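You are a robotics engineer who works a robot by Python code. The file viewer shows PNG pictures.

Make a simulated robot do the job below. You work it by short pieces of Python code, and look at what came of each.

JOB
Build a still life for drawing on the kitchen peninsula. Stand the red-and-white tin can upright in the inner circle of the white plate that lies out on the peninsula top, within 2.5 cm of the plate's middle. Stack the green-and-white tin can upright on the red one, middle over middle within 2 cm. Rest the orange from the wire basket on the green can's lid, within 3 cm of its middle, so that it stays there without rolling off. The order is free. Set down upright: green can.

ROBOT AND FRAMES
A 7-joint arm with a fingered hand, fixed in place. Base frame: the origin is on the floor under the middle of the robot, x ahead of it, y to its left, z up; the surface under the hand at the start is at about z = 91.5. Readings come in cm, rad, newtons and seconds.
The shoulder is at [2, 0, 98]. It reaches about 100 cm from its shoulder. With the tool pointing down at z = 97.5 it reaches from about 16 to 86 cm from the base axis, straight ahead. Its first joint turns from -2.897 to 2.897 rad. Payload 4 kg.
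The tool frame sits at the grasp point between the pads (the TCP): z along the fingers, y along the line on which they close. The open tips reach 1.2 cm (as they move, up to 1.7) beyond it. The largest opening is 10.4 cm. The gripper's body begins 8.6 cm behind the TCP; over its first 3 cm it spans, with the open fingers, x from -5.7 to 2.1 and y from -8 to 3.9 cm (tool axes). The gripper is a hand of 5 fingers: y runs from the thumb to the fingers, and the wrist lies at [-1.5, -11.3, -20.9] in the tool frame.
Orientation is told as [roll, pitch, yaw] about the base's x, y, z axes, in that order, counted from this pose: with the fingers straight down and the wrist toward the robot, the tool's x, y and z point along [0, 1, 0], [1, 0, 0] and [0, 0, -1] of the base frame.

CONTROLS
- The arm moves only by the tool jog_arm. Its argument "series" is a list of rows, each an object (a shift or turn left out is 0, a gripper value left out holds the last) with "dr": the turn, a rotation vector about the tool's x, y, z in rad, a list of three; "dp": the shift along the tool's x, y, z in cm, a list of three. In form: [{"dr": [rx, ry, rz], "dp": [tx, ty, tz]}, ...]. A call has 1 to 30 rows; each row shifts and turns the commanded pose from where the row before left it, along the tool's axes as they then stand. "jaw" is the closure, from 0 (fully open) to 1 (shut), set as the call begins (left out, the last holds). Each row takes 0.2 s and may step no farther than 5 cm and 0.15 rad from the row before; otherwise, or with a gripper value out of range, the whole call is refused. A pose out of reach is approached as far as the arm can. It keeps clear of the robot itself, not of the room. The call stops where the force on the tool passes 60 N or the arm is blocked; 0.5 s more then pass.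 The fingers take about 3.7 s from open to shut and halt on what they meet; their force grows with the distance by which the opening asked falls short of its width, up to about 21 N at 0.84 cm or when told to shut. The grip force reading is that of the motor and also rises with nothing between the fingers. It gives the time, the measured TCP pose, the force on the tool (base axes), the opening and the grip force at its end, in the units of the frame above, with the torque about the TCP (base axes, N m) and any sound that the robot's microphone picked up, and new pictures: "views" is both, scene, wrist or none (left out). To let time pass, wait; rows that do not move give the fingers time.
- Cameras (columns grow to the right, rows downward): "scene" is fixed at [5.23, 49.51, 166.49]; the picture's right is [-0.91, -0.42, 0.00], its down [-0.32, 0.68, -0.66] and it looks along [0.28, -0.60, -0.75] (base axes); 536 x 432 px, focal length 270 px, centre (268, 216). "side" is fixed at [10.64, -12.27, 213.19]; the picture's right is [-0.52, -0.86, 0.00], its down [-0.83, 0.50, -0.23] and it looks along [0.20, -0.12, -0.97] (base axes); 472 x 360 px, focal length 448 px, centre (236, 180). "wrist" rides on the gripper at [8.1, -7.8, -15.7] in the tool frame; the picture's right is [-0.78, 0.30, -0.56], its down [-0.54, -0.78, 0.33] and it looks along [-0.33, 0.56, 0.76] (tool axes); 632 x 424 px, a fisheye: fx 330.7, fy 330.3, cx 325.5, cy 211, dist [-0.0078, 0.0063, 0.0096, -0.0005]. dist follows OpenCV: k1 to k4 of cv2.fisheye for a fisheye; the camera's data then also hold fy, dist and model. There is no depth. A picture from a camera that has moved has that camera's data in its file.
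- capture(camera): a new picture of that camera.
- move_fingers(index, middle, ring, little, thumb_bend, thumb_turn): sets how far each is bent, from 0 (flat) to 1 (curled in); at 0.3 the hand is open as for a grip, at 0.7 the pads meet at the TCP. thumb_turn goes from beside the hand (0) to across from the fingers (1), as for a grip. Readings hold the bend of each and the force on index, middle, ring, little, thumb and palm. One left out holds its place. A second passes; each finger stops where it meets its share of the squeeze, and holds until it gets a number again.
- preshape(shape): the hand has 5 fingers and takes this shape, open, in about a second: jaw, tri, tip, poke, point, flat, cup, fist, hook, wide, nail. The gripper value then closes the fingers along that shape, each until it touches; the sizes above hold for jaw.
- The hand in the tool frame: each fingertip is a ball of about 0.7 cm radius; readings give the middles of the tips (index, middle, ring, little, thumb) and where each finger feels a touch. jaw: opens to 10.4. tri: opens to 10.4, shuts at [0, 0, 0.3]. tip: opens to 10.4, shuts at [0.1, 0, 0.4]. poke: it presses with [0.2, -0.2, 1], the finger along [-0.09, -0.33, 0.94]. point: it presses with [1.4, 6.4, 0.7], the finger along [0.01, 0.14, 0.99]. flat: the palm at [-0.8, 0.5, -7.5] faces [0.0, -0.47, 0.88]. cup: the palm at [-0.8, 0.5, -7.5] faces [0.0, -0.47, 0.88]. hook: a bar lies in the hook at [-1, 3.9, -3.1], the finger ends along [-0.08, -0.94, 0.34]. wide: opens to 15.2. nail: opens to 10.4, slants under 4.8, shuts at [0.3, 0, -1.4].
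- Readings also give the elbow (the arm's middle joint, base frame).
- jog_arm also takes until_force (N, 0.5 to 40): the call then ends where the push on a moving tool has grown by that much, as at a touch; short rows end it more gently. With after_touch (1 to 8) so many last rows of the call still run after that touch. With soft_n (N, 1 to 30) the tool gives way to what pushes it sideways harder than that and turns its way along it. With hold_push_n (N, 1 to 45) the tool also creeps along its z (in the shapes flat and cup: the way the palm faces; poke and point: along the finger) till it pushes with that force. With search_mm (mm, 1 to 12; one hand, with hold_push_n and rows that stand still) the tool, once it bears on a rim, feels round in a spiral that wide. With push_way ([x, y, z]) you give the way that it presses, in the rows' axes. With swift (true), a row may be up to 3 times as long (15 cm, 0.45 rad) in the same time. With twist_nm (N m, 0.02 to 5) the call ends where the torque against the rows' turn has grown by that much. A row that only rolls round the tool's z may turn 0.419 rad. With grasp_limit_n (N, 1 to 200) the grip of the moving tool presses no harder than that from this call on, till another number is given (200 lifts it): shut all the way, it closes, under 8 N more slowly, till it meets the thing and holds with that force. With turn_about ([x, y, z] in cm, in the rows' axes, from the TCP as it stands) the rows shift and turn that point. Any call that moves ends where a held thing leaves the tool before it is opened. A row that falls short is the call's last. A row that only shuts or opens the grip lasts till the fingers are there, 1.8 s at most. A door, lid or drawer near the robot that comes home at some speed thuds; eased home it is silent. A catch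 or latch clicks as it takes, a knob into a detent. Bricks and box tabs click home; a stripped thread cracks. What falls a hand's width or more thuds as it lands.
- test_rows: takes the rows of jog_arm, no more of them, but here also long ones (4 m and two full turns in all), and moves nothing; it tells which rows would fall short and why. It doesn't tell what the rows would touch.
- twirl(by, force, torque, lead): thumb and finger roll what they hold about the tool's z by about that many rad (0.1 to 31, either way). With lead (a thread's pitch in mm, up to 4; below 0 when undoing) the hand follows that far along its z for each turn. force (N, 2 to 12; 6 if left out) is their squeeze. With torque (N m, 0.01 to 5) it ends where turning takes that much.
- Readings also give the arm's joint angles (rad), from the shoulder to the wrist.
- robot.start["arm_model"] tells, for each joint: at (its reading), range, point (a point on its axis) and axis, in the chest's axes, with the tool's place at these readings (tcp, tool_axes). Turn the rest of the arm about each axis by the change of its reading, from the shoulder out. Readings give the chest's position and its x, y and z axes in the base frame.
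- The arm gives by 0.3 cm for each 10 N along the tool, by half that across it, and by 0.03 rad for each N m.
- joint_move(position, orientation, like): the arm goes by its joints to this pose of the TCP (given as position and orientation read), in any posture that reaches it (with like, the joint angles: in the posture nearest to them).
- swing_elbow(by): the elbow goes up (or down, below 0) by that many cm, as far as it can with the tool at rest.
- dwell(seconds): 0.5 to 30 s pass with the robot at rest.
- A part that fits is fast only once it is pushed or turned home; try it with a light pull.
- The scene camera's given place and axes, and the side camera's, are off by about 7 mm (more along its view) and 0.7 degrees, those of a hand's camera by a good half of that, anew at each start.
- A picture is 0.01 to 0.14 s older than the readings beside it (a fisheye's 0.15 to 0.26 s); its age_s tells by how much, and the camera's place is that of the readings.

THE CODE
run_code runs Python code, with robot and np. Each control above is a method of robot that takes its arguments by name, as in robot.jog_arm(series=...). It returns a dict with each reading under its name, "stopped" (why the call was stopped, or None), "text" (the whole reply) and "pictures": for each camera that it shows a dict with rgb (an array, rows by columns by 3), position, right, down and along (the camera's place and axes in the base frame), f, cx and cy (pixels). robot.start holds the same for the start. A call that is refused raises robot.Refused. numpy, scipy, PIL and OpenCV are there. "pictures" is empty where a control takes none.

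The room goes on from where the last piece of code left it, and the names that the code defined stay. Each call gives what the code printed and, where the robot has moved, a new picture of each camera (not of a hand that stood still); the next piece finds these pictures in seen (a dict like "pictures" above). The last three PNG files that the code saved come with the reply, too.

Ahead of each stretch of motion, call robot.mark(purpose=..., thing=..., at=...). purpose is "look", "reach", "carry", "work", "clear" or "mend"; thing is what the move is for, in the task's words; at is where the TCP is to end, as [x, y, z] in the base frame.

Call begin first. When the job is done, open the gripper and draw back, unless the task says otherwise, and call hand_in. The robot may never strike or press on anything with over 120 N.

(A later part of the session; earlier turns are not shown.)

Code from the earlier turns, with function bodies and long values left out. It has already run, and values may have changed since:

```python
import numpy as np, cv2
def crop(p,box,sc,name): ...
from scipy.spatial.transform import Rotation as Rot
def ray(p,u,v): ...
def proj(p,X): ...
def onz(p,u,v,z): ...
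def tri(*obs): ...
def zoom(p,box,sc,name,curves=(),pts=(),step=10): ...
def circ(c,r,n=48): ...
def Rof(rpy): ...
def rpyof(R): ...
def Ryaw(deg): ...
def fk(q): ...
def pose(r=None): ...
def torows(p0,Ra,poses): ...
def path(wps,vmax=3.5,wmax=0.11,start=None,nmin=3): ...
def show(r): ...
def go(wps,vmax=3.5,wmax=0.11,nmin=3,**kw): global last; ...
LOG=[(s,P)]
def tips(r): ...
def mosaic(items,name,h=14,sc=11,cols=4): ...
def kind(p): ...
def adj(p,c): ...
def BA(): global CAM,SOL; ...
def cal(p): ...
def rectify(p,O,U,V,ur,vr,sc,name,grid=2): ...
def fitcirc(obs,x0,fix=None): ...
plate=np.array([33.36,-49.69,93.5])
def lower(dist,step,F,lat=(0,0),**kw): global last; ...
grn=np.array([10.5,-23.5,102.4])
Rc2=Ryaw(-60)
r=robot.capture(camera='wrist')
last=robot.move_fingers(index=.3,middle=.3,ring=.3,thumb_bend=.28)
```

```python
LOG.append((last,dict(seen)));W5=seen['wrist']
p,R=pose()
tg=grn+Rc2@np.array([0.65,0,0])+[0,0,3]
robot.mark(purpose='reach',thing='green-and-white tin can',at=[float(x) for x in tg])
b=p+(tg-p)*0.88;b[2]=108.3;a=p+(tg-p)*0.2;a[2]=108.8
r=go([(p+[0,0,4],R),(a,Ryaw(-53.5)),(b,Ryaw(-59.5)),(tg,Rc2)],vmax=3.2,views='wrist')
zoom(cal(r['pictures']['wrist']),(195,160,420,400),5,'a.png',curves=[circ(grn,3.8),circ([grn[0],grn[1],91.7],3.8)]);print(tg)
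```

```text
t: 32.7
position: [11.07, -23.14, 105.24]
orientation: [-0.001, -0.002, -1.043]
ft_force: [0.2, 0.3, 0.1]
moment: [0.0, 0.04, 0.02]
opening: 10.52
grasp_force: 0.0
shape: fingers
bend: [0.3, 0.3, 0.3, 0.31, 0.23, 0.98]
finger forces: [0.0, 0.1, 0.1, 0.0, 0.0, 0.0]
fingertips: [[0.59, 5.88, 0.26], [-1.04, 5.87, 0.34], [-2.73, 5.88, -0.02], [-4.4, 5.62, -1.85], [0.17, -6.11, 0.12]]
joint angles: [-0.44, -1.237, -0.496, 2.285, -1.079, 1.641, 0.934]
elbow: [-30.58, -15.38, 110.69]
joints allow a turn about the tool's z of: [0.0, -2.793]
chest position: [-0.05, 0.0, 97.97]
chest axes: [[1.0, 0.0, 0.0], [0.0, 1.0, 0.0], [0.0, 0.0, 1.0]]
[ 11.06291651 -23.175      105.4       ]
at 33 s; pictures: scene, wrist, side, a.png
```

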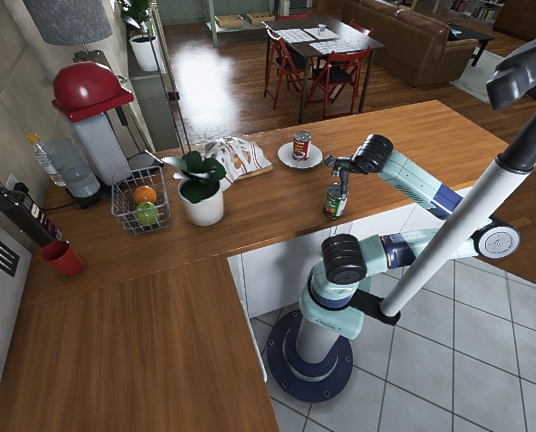

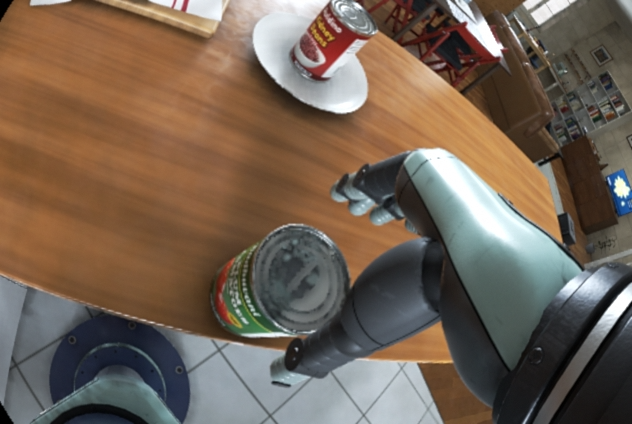

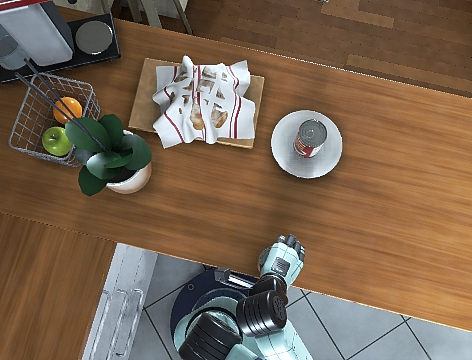

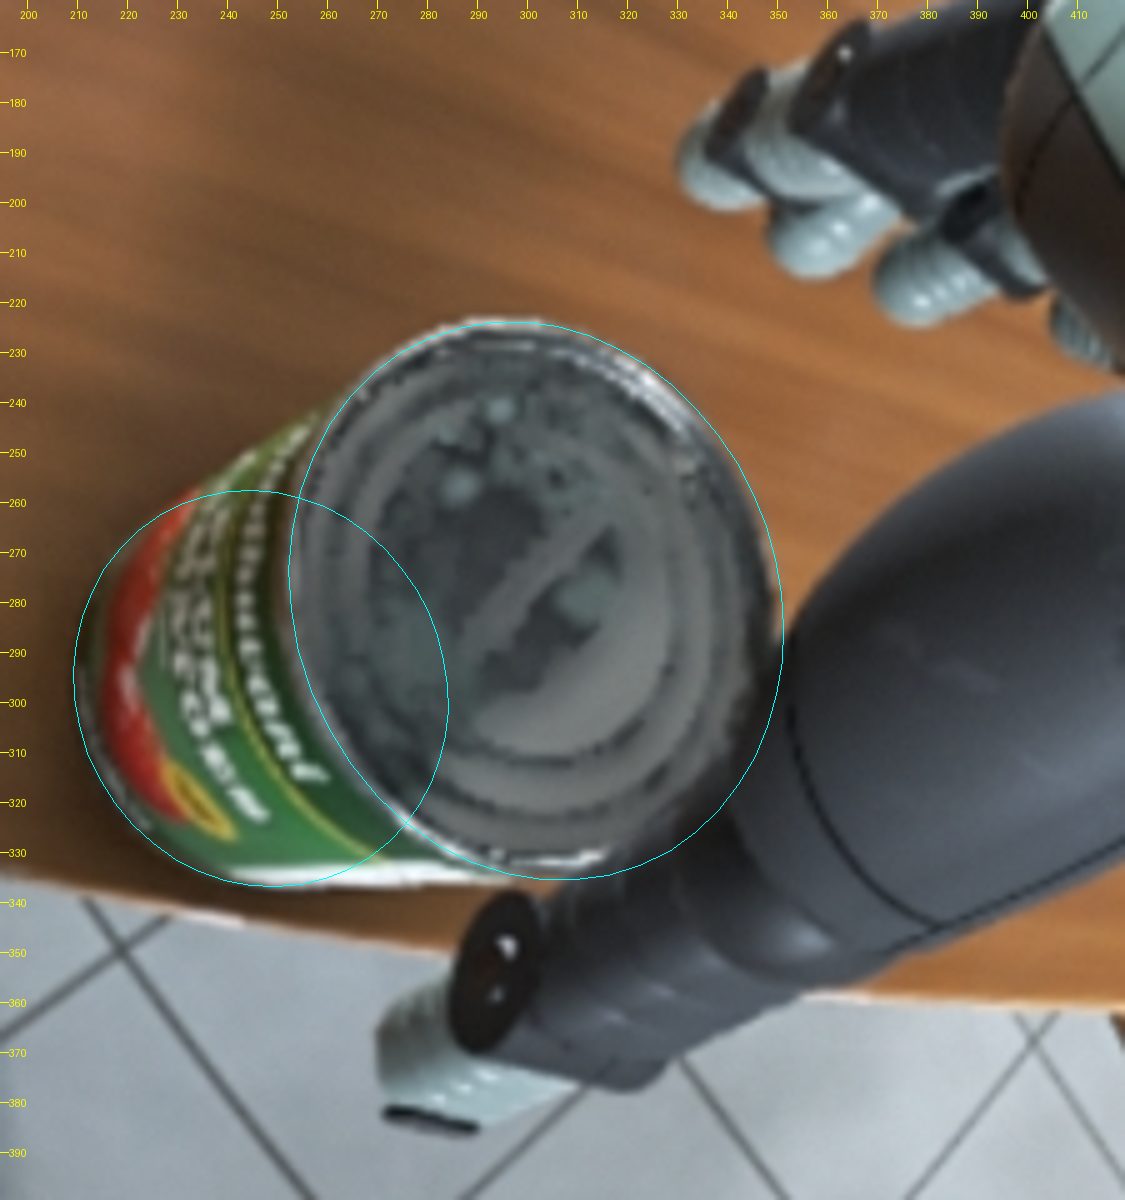

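```python
P6=dict(seen);LOG.append((last,P6));W6=P6['wrist']
grn=np.array([10.6,-23.5,102.35])
tg=grn+Rc2@np.array([0.65,0,0])+[0,0,-1.8]
rows,_=path([(tg,Rc2)],vmax=1.4);t=robot.test_rows(series=rows);print(t['text'])
if 'every row is in reach' in t['text']:
    robot.mark(purpose='reach',thing='green-and-white tin can',at=[float(x) for x in tg])
    r=go([(tg,Rc2)],vmax=1.4,views='wrist')
    zoom(cal(r['pictures']['wrist']),(195,160,420,400),4,'a.png',curves=[circ(grn,3.8),circ([grn[0],grn[1],91.7],3.8)]);print(tg)
redp=np.array([33.4,-49.7,103.1])
cv=[circ(redp,3.8),circ(redp-[0,0,10.7],3.8),circ(plate,10.12)]
zoom(cal(W6),(240,0,390,125),7,'b.png',curves=cv)
zoom(cal(P6['side']),(262,100,352,190),10,'c.png',curves=cv)
```

```text
every row is in reach
fingertips at the last pose, as now bent (base frame): [[14.6, -28.1, 100.4], [13.1, -28.9, 100.3], [11.7, -29.7, 100.7], [10.1, -30.3, 102.6], [8.2, -17.9, 100.6]]
t: 34.3
position: [10.99, -23.21, 100.58]
orientation: [-0.001, -0.002, -1.043]
ft_force: [0.3, -0.4, 0.2]
moment: [-0.01, 0.01, -0.01]
opening: 10.52
grasp_force: 0.0
shape: fingers
bend: [0.3, 0.3, 0.3, 0.31, 0.23, 0.98]
finger forces: [0.0, 0.0, 0.0, 0.1, 0.1, 0.0]
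fingertips: [[0.59, 5.88, 0.26], [-1.04, 5.87, 0.34], [-2.73, 5.88, -0.02], [-4.4, 5.62, -1.85], [0.17, -6.11, 0.12]]
joint angles: [-0.424, -1.307, -0.564, 2.398, -1.143, 1.588, 0.958]
elbow: [-31.49, -14.79, 107.82]
joints allow a turn about the tool's z of: [0.0, -0.524]
chest position: [-0.05, 0.0, 97.97]
chest axes: [[1.0, 0.0, 0.0], [0.0, 1.0, 0.0], [0.0, 0.0, 1.0]]
[ 11.16291651 -23.175      100.55      ]
at 34 s; pictures: scene, wrist, side, a.png, b.png, c.png
```

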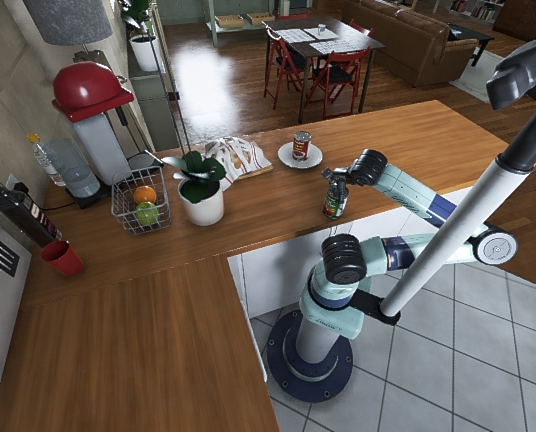

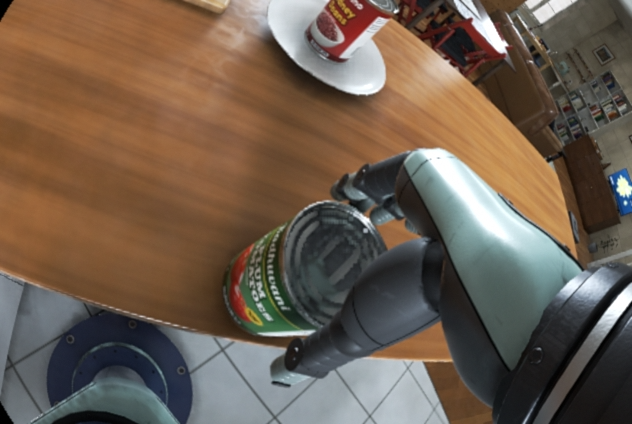

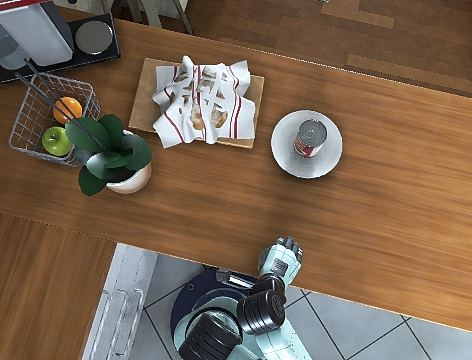

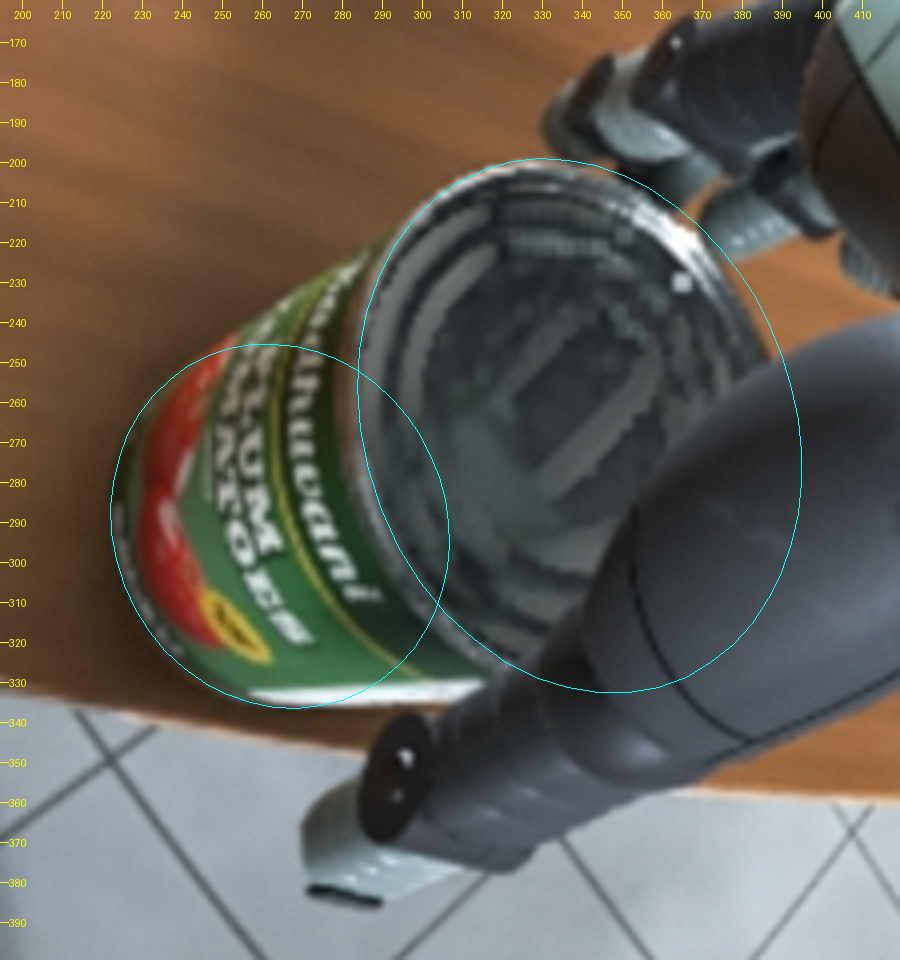

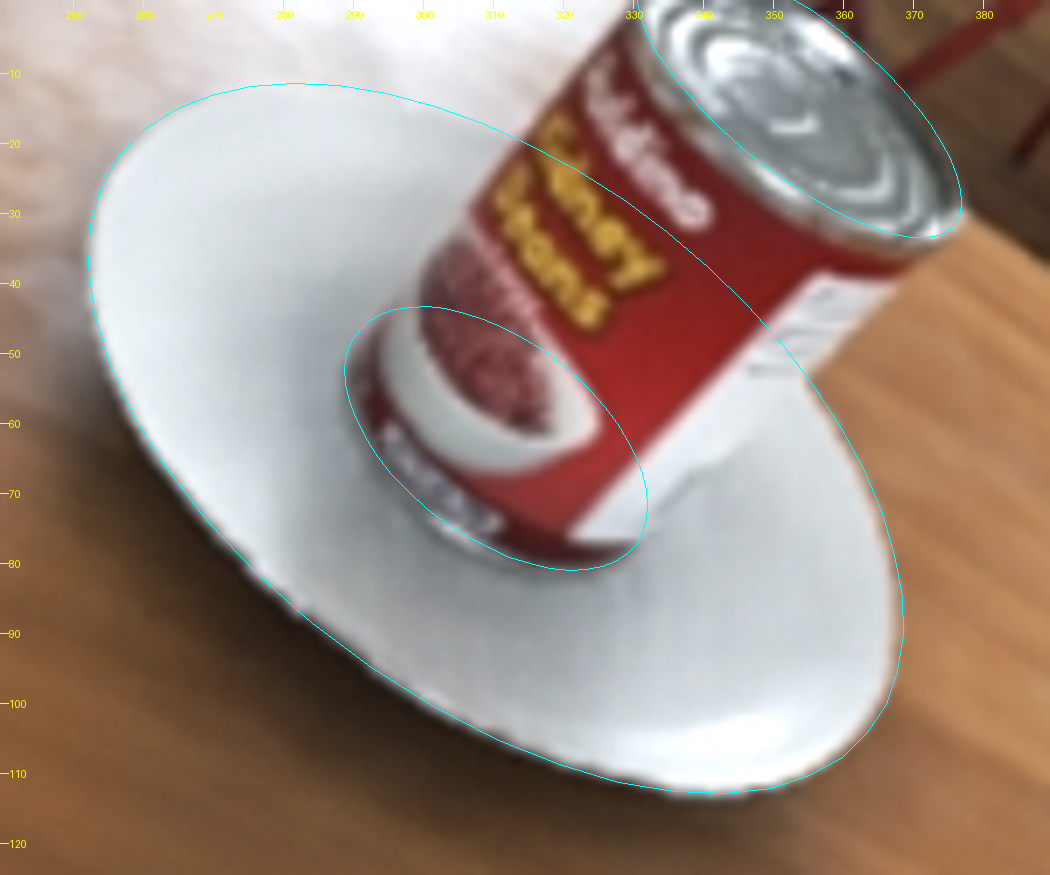

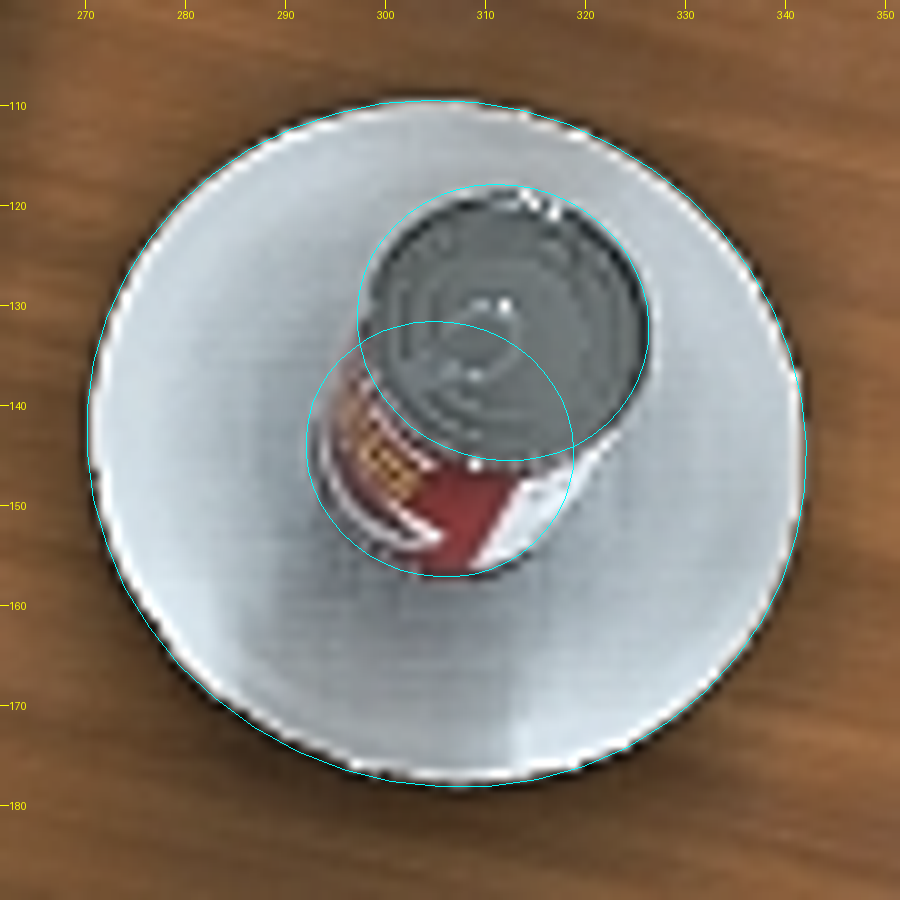

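```python
last=robot.move_fingers(index=.7,middle=.7,ring=.7,thumb_bend=.7);print(last['text'])
w=robot.capture(camera='wrist')['pictures']['wrist']
zoom(cal(w),(195,160,420,400),4,'a.png',curves=[circ(grn,3.8),circ([grn[0],grn[1],91.7],3.8)])
```

```text
t: 35.5
position: [10.96, -23.3, 100.84]
orientation: [0.0, -0.01, -1.045]
ft_force: [0.2, -2.0, 3.3]
mean force: [-0.38, -0.36, 1.39]
moment: [-0.1, -0.09, -0.01]
opening: 7.59
grasp_force: 25.4
shape: fingers
bend: [0.36, 0.42, 0.5, 0.31, 0.33, 0.98]
finger forces: [15.7, 4.8, 4.5, 0.0, 25.2, 0.1]
fingertips: [[1.2, 4.83, 0.58], [-1.29, 4.21, 0.84], [-3.06, 3.19, 0.23], [-4.46, 5.6, -1.81], [0.3, -4.34, 0.56]]
touch: [[0.94, 3.71, -1.72], [-1.17, 3.72, 0.81], [-2.74, 2.79, 0.26], -, [0.38, -3.51, -1.68]]
joint angles: [-0.422, -1.307, -0.562, 2.396, -1.147, 1.587, 0.958]
elbow: [-31.27, -15.07, 108.14]
chest position: [-0.05, 0.0, 97.97]
chest axes: [[1.0, 0.0, 0.0], [0.0, 1.0, 0.0001], [0.0, -0.0001, 1.0]]
at 36 s; pictures: scene, wrist, side, a.png
```

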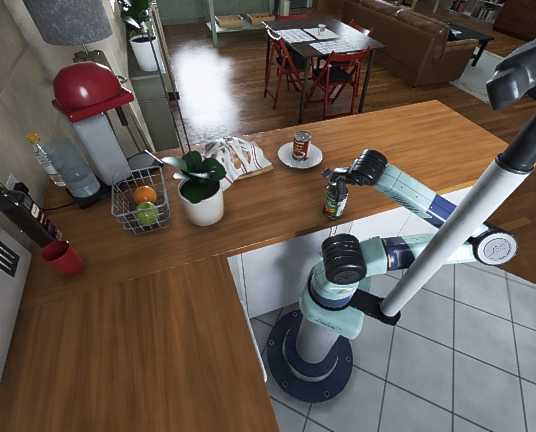

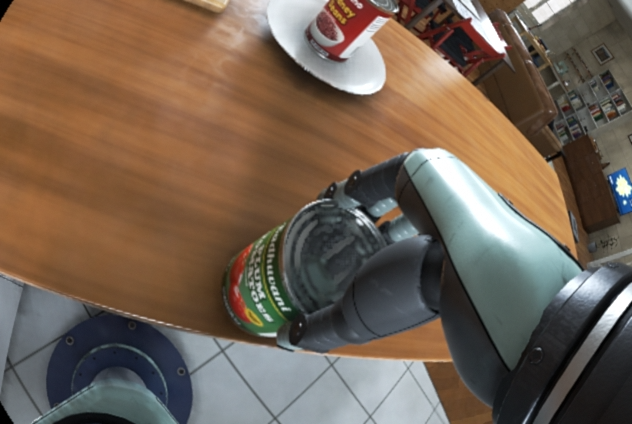

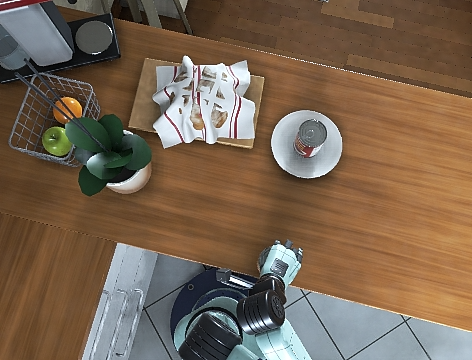

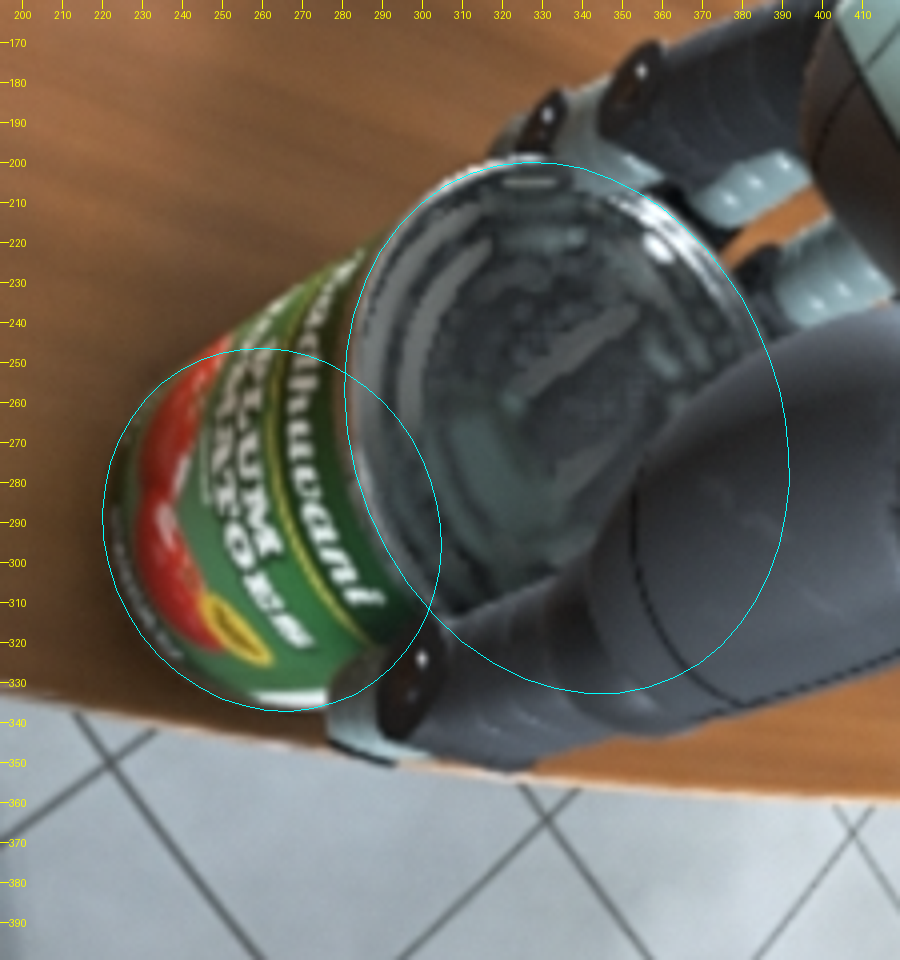

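```python
redp=np.array([33.3,-49.65,103.05]);grn_in=np.array([-0.4,-0.05,-1.7])
p,R=pose();Rp=Ryaw(-55)
tg=redp-Rp@grn_in;tg[2]=114.3
robot.mark(purpose='carry',thing='green-and-white tin can',at=[float(tg[0]),float(tg[1]),112.1])
d=tg-p
a=p+d*0.03;a[2]=104.5
b=p+d*0.3;b[2]=113.5
c=p+d*0.72;c[2]=117
r=go([(a,R),(b,Ryaw(-58.5)),(c,Ryaw(-56)),(tg,Rp)],vmax=2.6,views='wrist')
p,R=pose();c=p+R@grn_in;print(tg,c)
zoom(cal(r['pictures']['wrist']),(150,160,420,400),4,'a.png',curves=[circ(c,3.8),circ(c-[0,0,10.7],3.8),circ(redp,3.8),circ(redp-[0,0,10.7],3.8)])
zoom(cal(r['pictures']['wrist']),(150,160,420,400),4,'b.png')
```

```text
t: 39.8
position: [33.62, -49.75, 113.56]
orientation: [-0.002, 0.017, -0.961]
ft_force: [0.3, -0.5, -4.5]
moment: [0.01, -0.02, -0.03]
opening: 7.51
grasp_force: 24.5
shape: fingers
bend: [0.36, 0.42, 0.51, 0.31, 0.33, 0.97]
finger forces: [14.4, 4.5, 4.4, 0.1, 25.0, 0.0]
fingertips: [[1.28, 4.72, 0.58], [-1.18, 4.22, 0.78], [-3.08, 3.09, 0.31], [-4.46, 5.6, -1.81], [0.38, -4.21, 0.56]]
touch: [[1.01, 3.67, -1.56], [-1.08, 3.69, 0.8], [-2.85, 2.66, 0.25], -, [0.4, -3.6, -1.66]]
joint angles: [-1.269, -0.902, -1.328, 1.3, -1.29, 1.391, 0.557]
elbow: [-6.94, -28.43, 121.55]
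joints allow a turn about the tool's z of: [1.571, -1.571]
chest position: [-0.04, -0.01, 97.97]
chest axes: [[1.0, 0.0, -0.0001], [0.0, 1.0, 0.0001], [0.0001, -0.0001, 1.0]]
[ 33.65633964 -49.46152703 114.3       ] [ 33.2828091  -49.95985141 115.2614008 ]
at 40 s; pictures: scene, wrist, side, a.png, b.png
```

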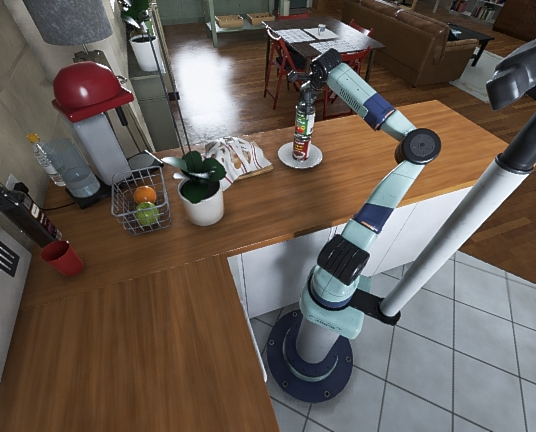

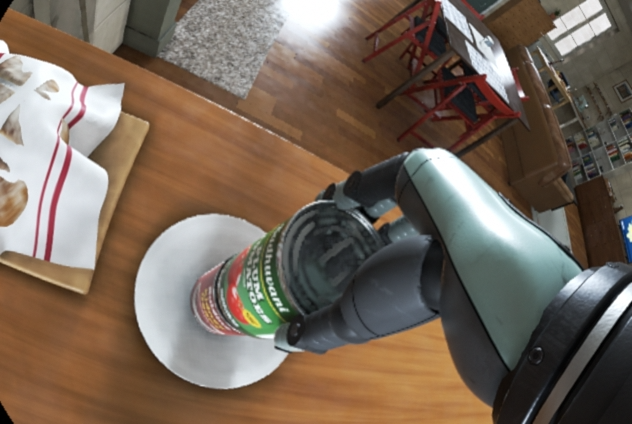

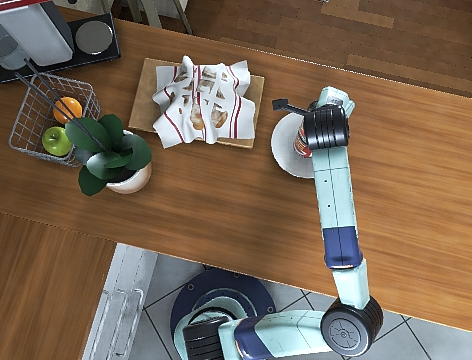

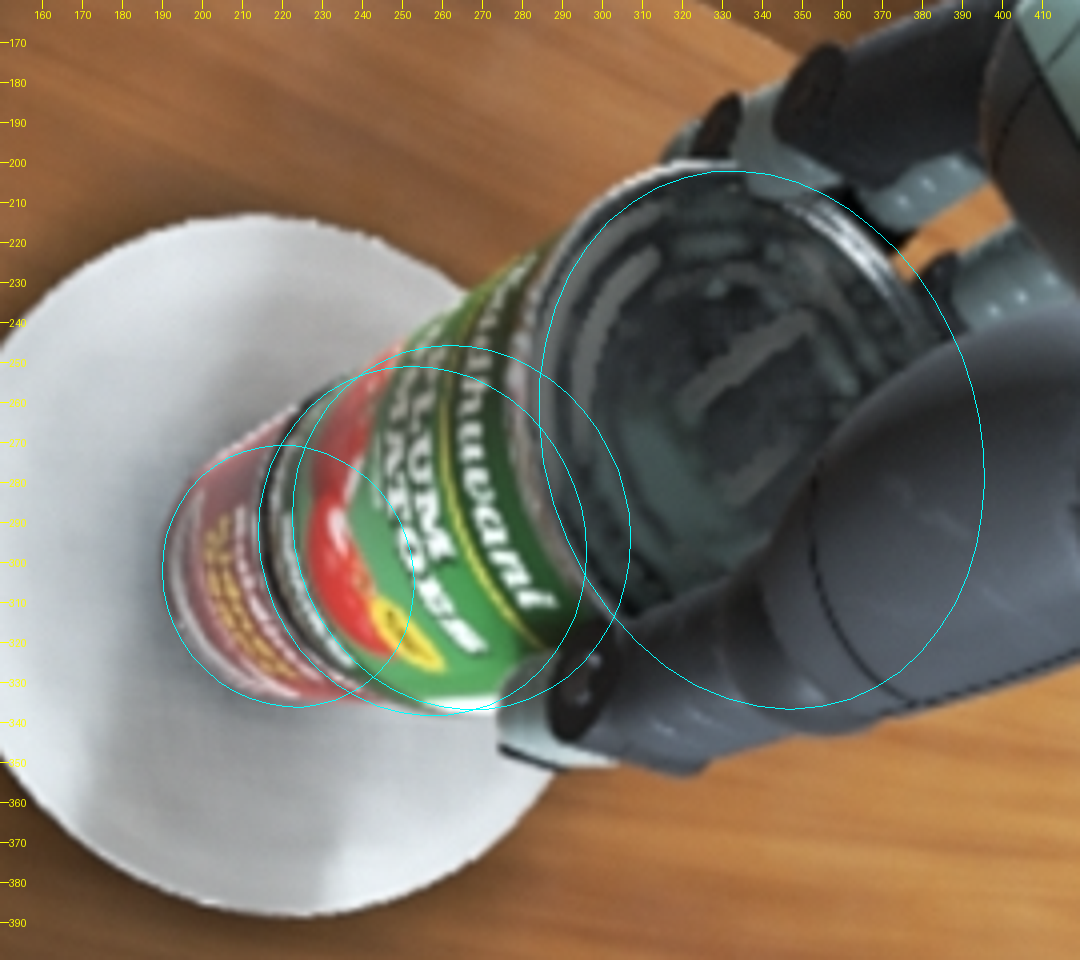

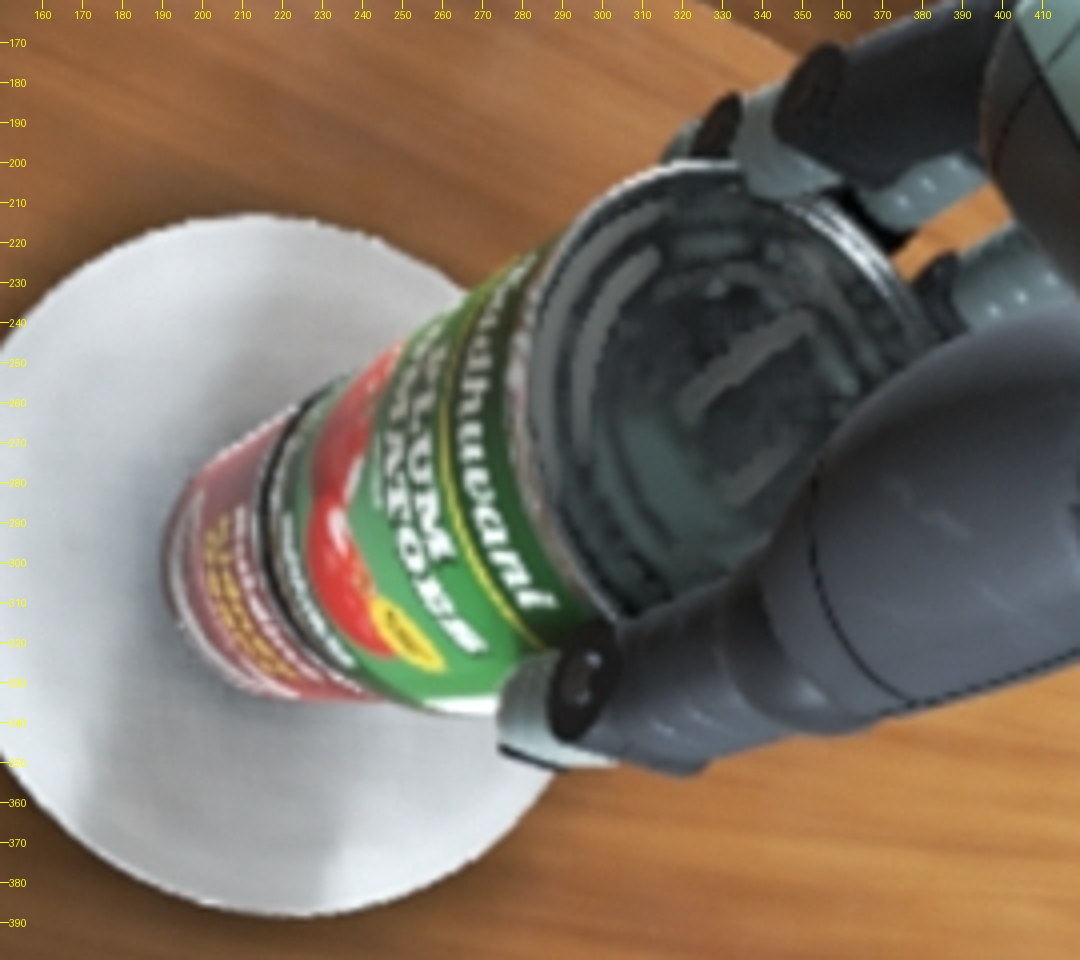

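```python
P7=dict(seen);LOG.append((last,P7));W7=cal(P7['wrist'])
gT=[(279.5,258),(281.5,238),(290,218),(303,204.5),(322,199),(352,208),(367,220),(379,238),(283,282),(293,302),(303,314)]
gB=[(219.3,290),(221,276),(226,265),(234,255),(221.5,305),(229,320),(240,331),(255,337)]
rT=[(213.7,290),(216,274),(222,262),(216,306),(223,319),(233,329)]
rB=[(189.7,298),(192,286),(197,278),(191.5,310),(198,322),(208,331),(220,334)]
for n,e,z in(('gT',gT,115.2),('gB',gB,104.4),('rT',rT,103.05),('rB',rB,92.3)):
    print(n,fitcirc([(W7,e)],[33.3,-49.7,z,3.75],{2:(z,.01),3:(3.75,.03)}))
zoom(cal(P7['scene']),(270,90,335,175),12,'a.png',curves=[circ(c,3.8),circ(c-[0,0,10.7],3.8),circ(redp,3.8),circ(redp-[0,0,10.7],3.8)])
```

```text
gT (array([ 33.69, -49.74, 115.2 ,   3.68]), 1.01)
gB (array([ 33.35, -49.65, 104.4 ,   3.76]), 0.41)
rT (array([ 33.55, -49.62, 103.05,   3.75]), 0.45)
rB (array([ 33.58, -49.67,  92.3 ,   3.76]), 0.41)
at 40 s; pictures: a.png
```

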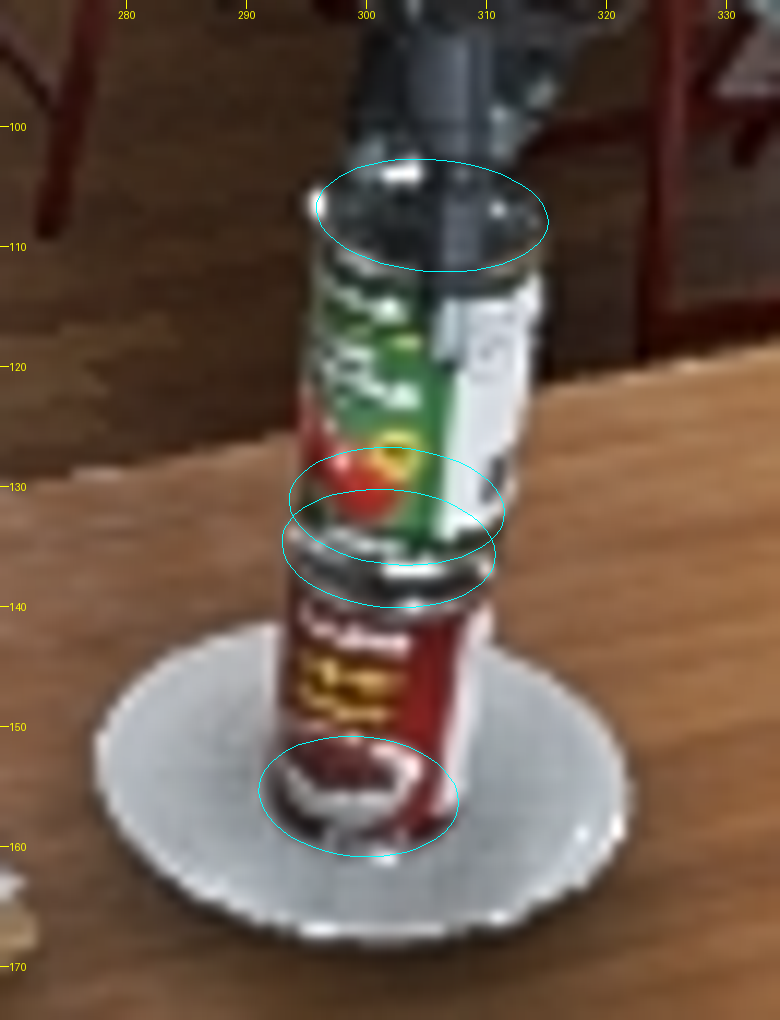

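```python
p,R=pose()
poses=[(p+[0,0.04*min(1,(i+1)/3),-0.18*(i+1)],Rot.from_rotvec([0,-0.02*min(1,(i+1)/3),0]).as_matrix()@R) for i in range(16)]
last=robot.jog_arm(series=torows(p,R,poses),until_force=4.5,views='wrist');print(last['text'])
zoom(last['pictures']['wrist'],(150,160,420,400),4,'b.png')
```

```text
t: 42.2
position: [33.74, -49.47, 112.58]
orientation: [0.015, 0.001, -0.962]
ft_force: [0.2, -0.7, -2.2]
moment: [-0.06, -0.01, -0.03]
opening: 7.51
grasp_force: 24.4
shape: fingers
bend: [0.36, 0.42, 0.51, 0.31, 0.33, 0.97]
finger forces: [14.2, 4.5, 4.6, 0.0, 25.4, 0.1]
fingertips: [[1.28, 4.72, 0.58], [-1.18, 4.22, 0.78], [-3.08, 3.09, 0.31], [-4.46, 5.6, -1.81], [0.38, -4.21, 0.56]]
touch: [[0.86, 3.69, -1.56], [-1.1, 3.69, 0.84], [-2.74, 2.72, 0.29], -, [0.42, -3.54, -1.68]]
joint angles: [-1.241, -0.916, -1.325, 1.347, -1.293, 1.351, 0.585]
elbow: [-7.97, -28.4, 121.33]
joints allow a turn about the tool's z of: [1.745, -1.745]
chest position: [-0.05, 0.0, 97.97]
chest axes: [[1.0, 0.0, 0.0], [0.0, 1.0, 0.0], [0.0, 0.0, 1.0]]
stopped in row 10: the force on the tool changed by as much as was asked; the commanded pose now lies on the row's line, as far along as the tool got
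at 42 s; pictures: scene, wrist, side, b.png
```

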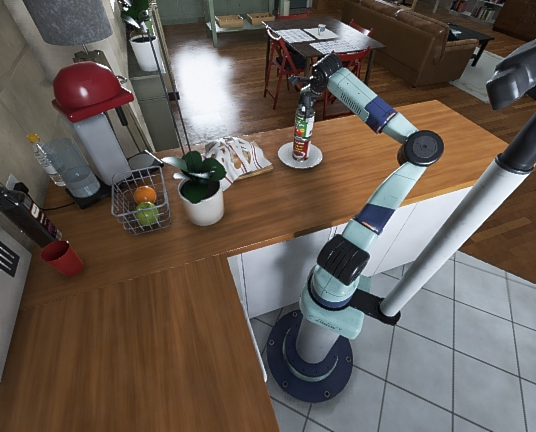

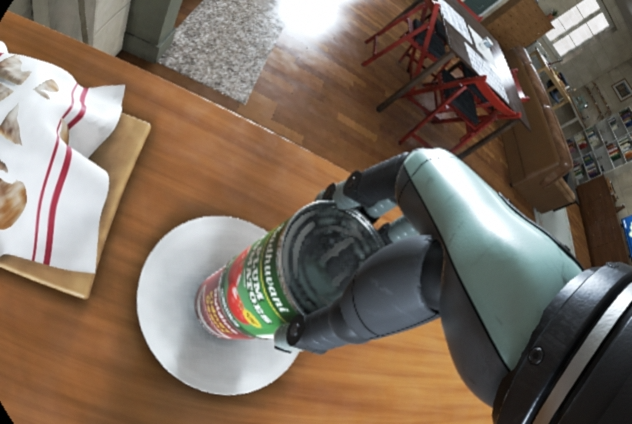

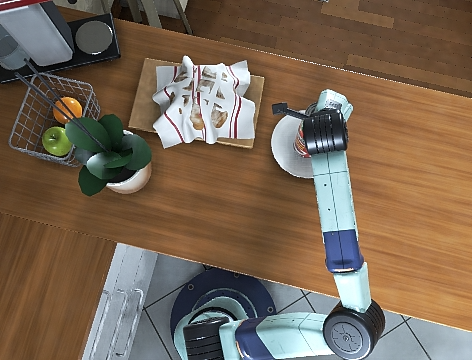

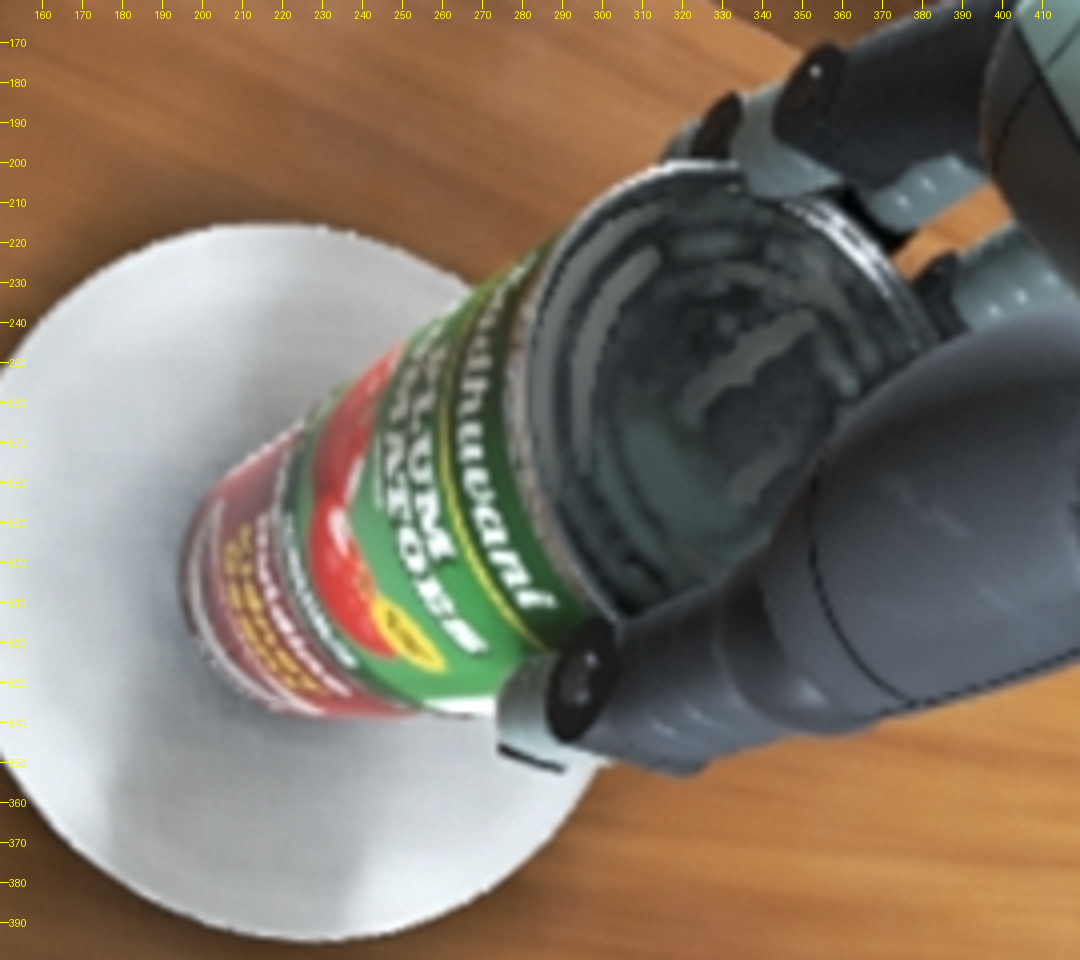

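```python
P8=dict(seen);LOG.append((last,P8));W8=cal(P8['wrist'])
rB=[(194,304),(196,291),(201,282),(196,316),(203,327),(213,335),(224,338.5)]
for n,e,z in(('gT',gT,114.2),('gB',gB,103.3),('rB',rB,92.3)):
    print(n,fitcirc([(W8,e)],[33.3,-49.7,z,3.75],{2:(z,.01),3:(3.75,.03)}))
zoom(cal(P8['scene']),(270,90,335,175),12,'a.png')
zoom(W8,(185,240,295,350),9,'b.png')
```

```text
gT (array([ 33.66, -49.48, 114.2 ,   3.68]), 1.1)
gB (array([ 33.56, -49.46, 103.3 ,   3.76]), 0.46)
rB (array([ 33.47, -49.49,  92.3 ,   3.75]), 0.24)
at 42 s; pictures: a.png, b.png
```

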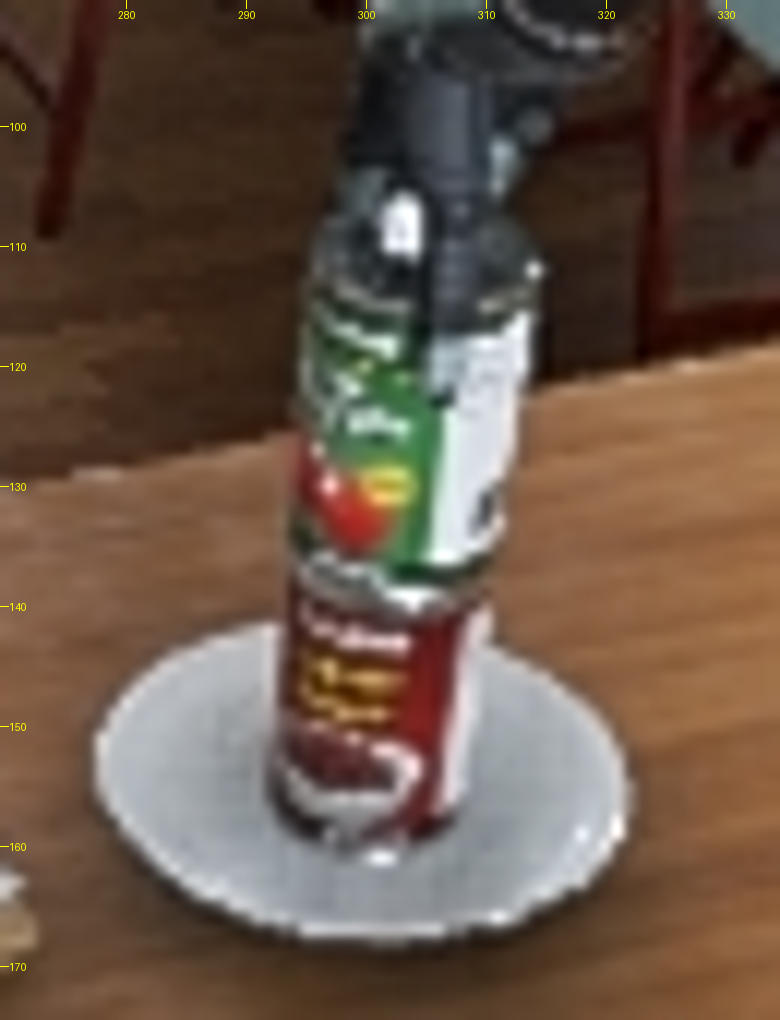

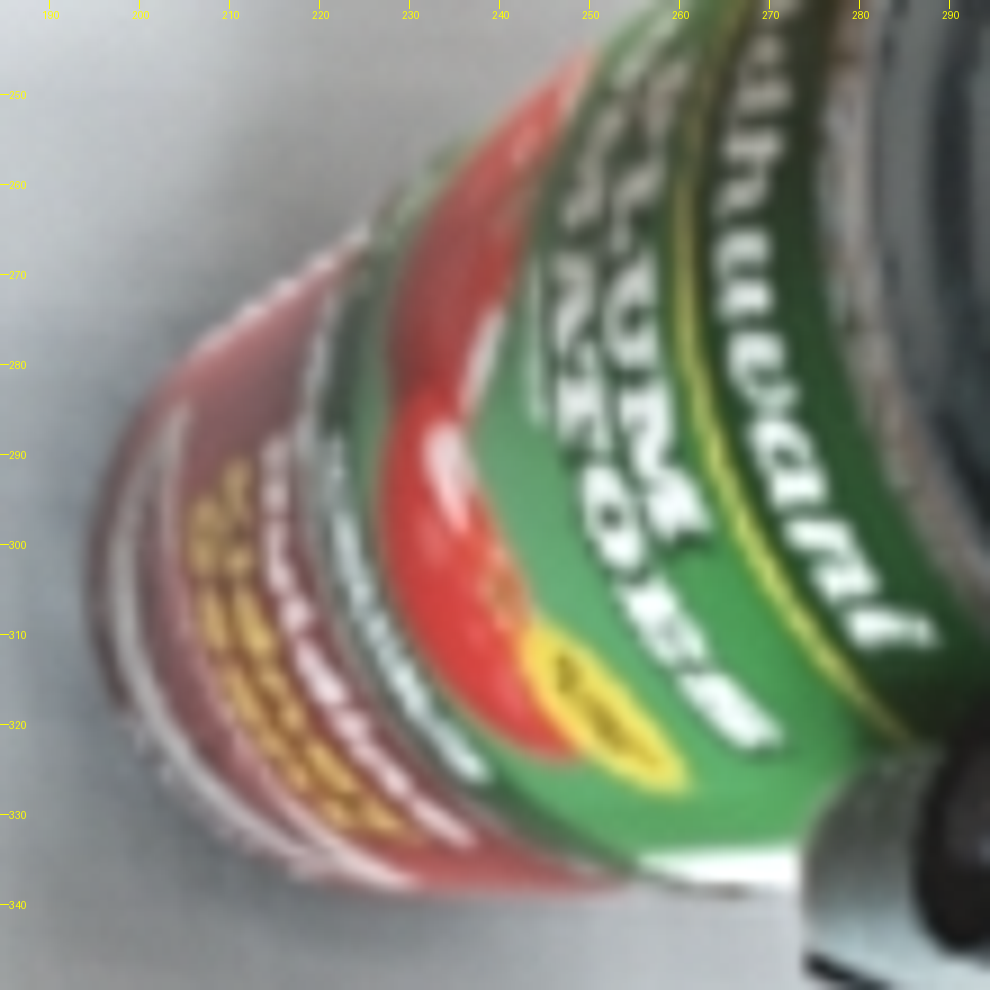

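```python
p,R=pose()
robot.mark(purpose='clear',thing='green-and-white tin can',at=[float(x) for x in p])
last=robot.move_fingers(index=.3,middle=.3,ring=.3,thumb_bend=.28);print(last['text'])
w=robot.capture(camera='wrist')['pictures']['wrist']
zoom(w,(150,160,420,400),4,'b.png')
```

```text
t: 43.5
position: [33.73, -49.47, 112.61]
orientation: [0.017, 0.001, -0.962]
ft_force: [-0.9, 0.1, -0.2]
mean force: [0.26, 0.15, -0.43]
moment: [-0.04, 0.01, 0.01]
opening: 8.85
grasp_force: 0.4
shape: fingers
bend: [0.34, 0.3, 0.31, 0.31, 0.34, 0.98]
finger forces: [0.0, 0.0, 0.1, 0.0, 1.3, 0.0]
fingertips: [[1.42, 5.16, 0.48], [-1.29, 5.74, 0.68], [-3.03, 5.7, 0.25], [-4.35, 5.64, -1.88], [-0.12, -5.07, 0.51]]
touch: [-, -, -, -, [0.05, -3.97, -1.57]]
joint angles: [-1.243, -0.916, -1.326, 1.344, -1.292, 1.353, 0.583]
elbow: [-7.97, -28.4, 121.33]
chest position: [-0.05, 0.0, 97.97]
chest axes: [[1.0, 0.0, 0.0], [0.0, 1.0, 0.0], [0.0, 0.0, 1.0]]
at 44 s; pictures: scene, wrist, side, b.png
```

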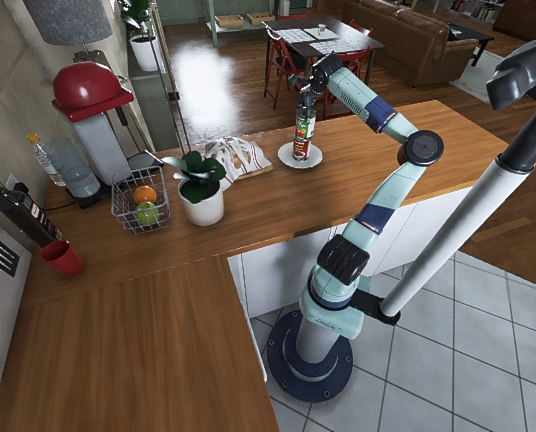

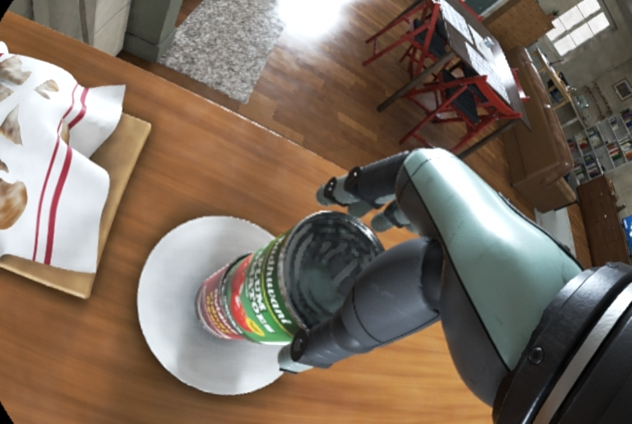

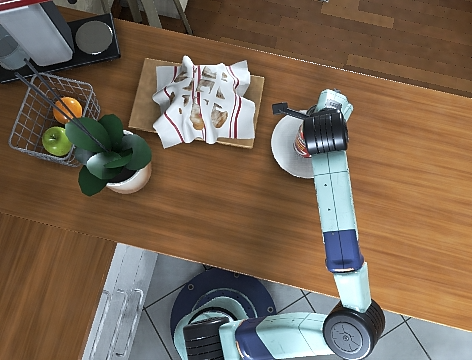

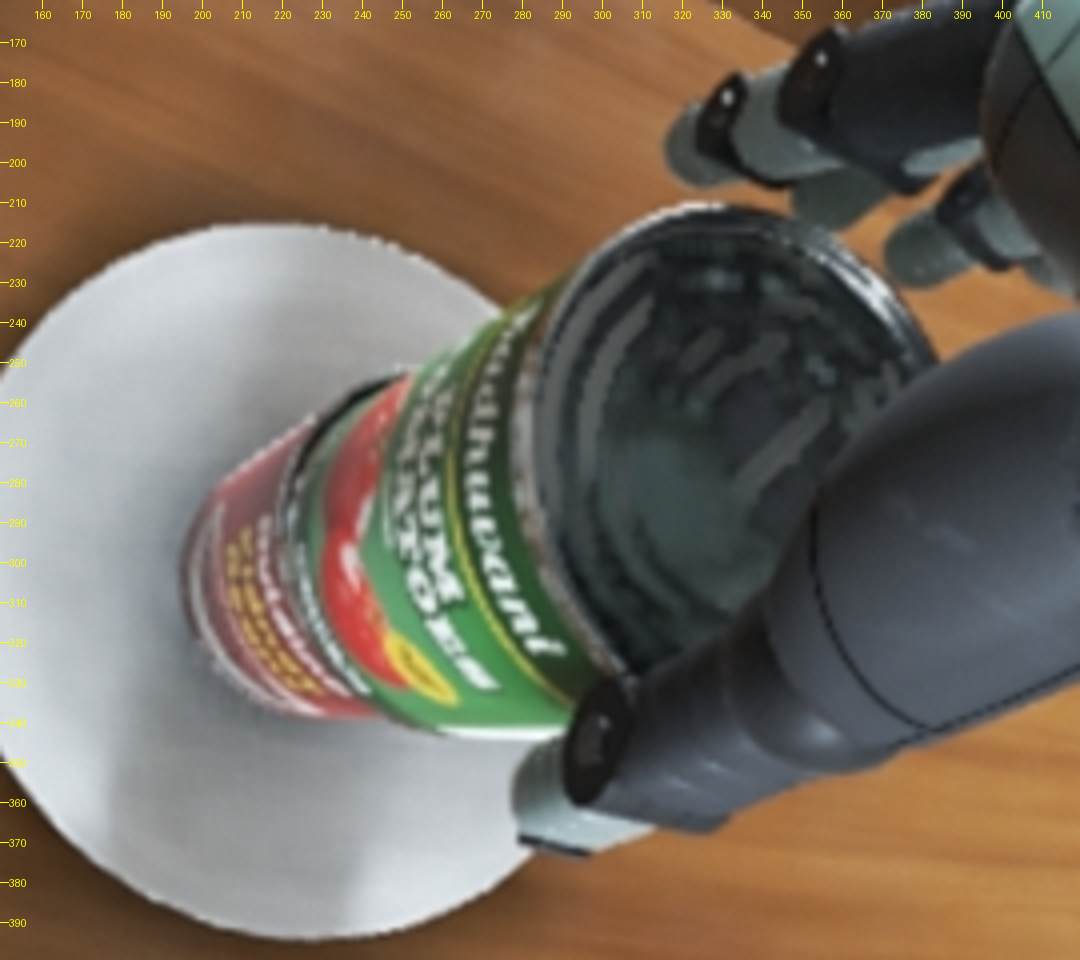

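```python
W9=cal(robot.capture(camera='wrist')['pictures']['wrist']);S9=cal(robot.capture(camera='scene')['pictures']['scene'])
gT2=[(280.5,268),(283,248),(291,230),(305,215.5),(326,209.7),(345,212.5),(362,222.5),(375,236),(384,250),(284,291),(294,312),(305,325)]
gB2=[(222.7,297),(224.5,283),(230,270),(240,259),(225,313),(233,328),(245,339),(258,343.5)]
for n,e,z in(('gT',gT2,114.15),('gB',gB2,103.2),('rB',rB,92.3)):
    print(n,fitcirc([(W9,e)],[33.3,-49.7,z,3.75],{2:(z,.01),3:(3.72,.03)}))
zoom(S9,(270,90,335,175),12,'a.png')
zoom(W9,(180,170,410,390),5,'b.png')
```

```text
gT (array([ 33.03, -49.32, 114.15,   3.69]), 0.47)
gB (array([ 32.9 , -49.41, 103.2 ,   3.74]), 0.76)
rB (array([ 33.4 , -49.44,  92.3 ,   3.72]), 0.3)
at 44 s; pictures: a.png, b.png
```

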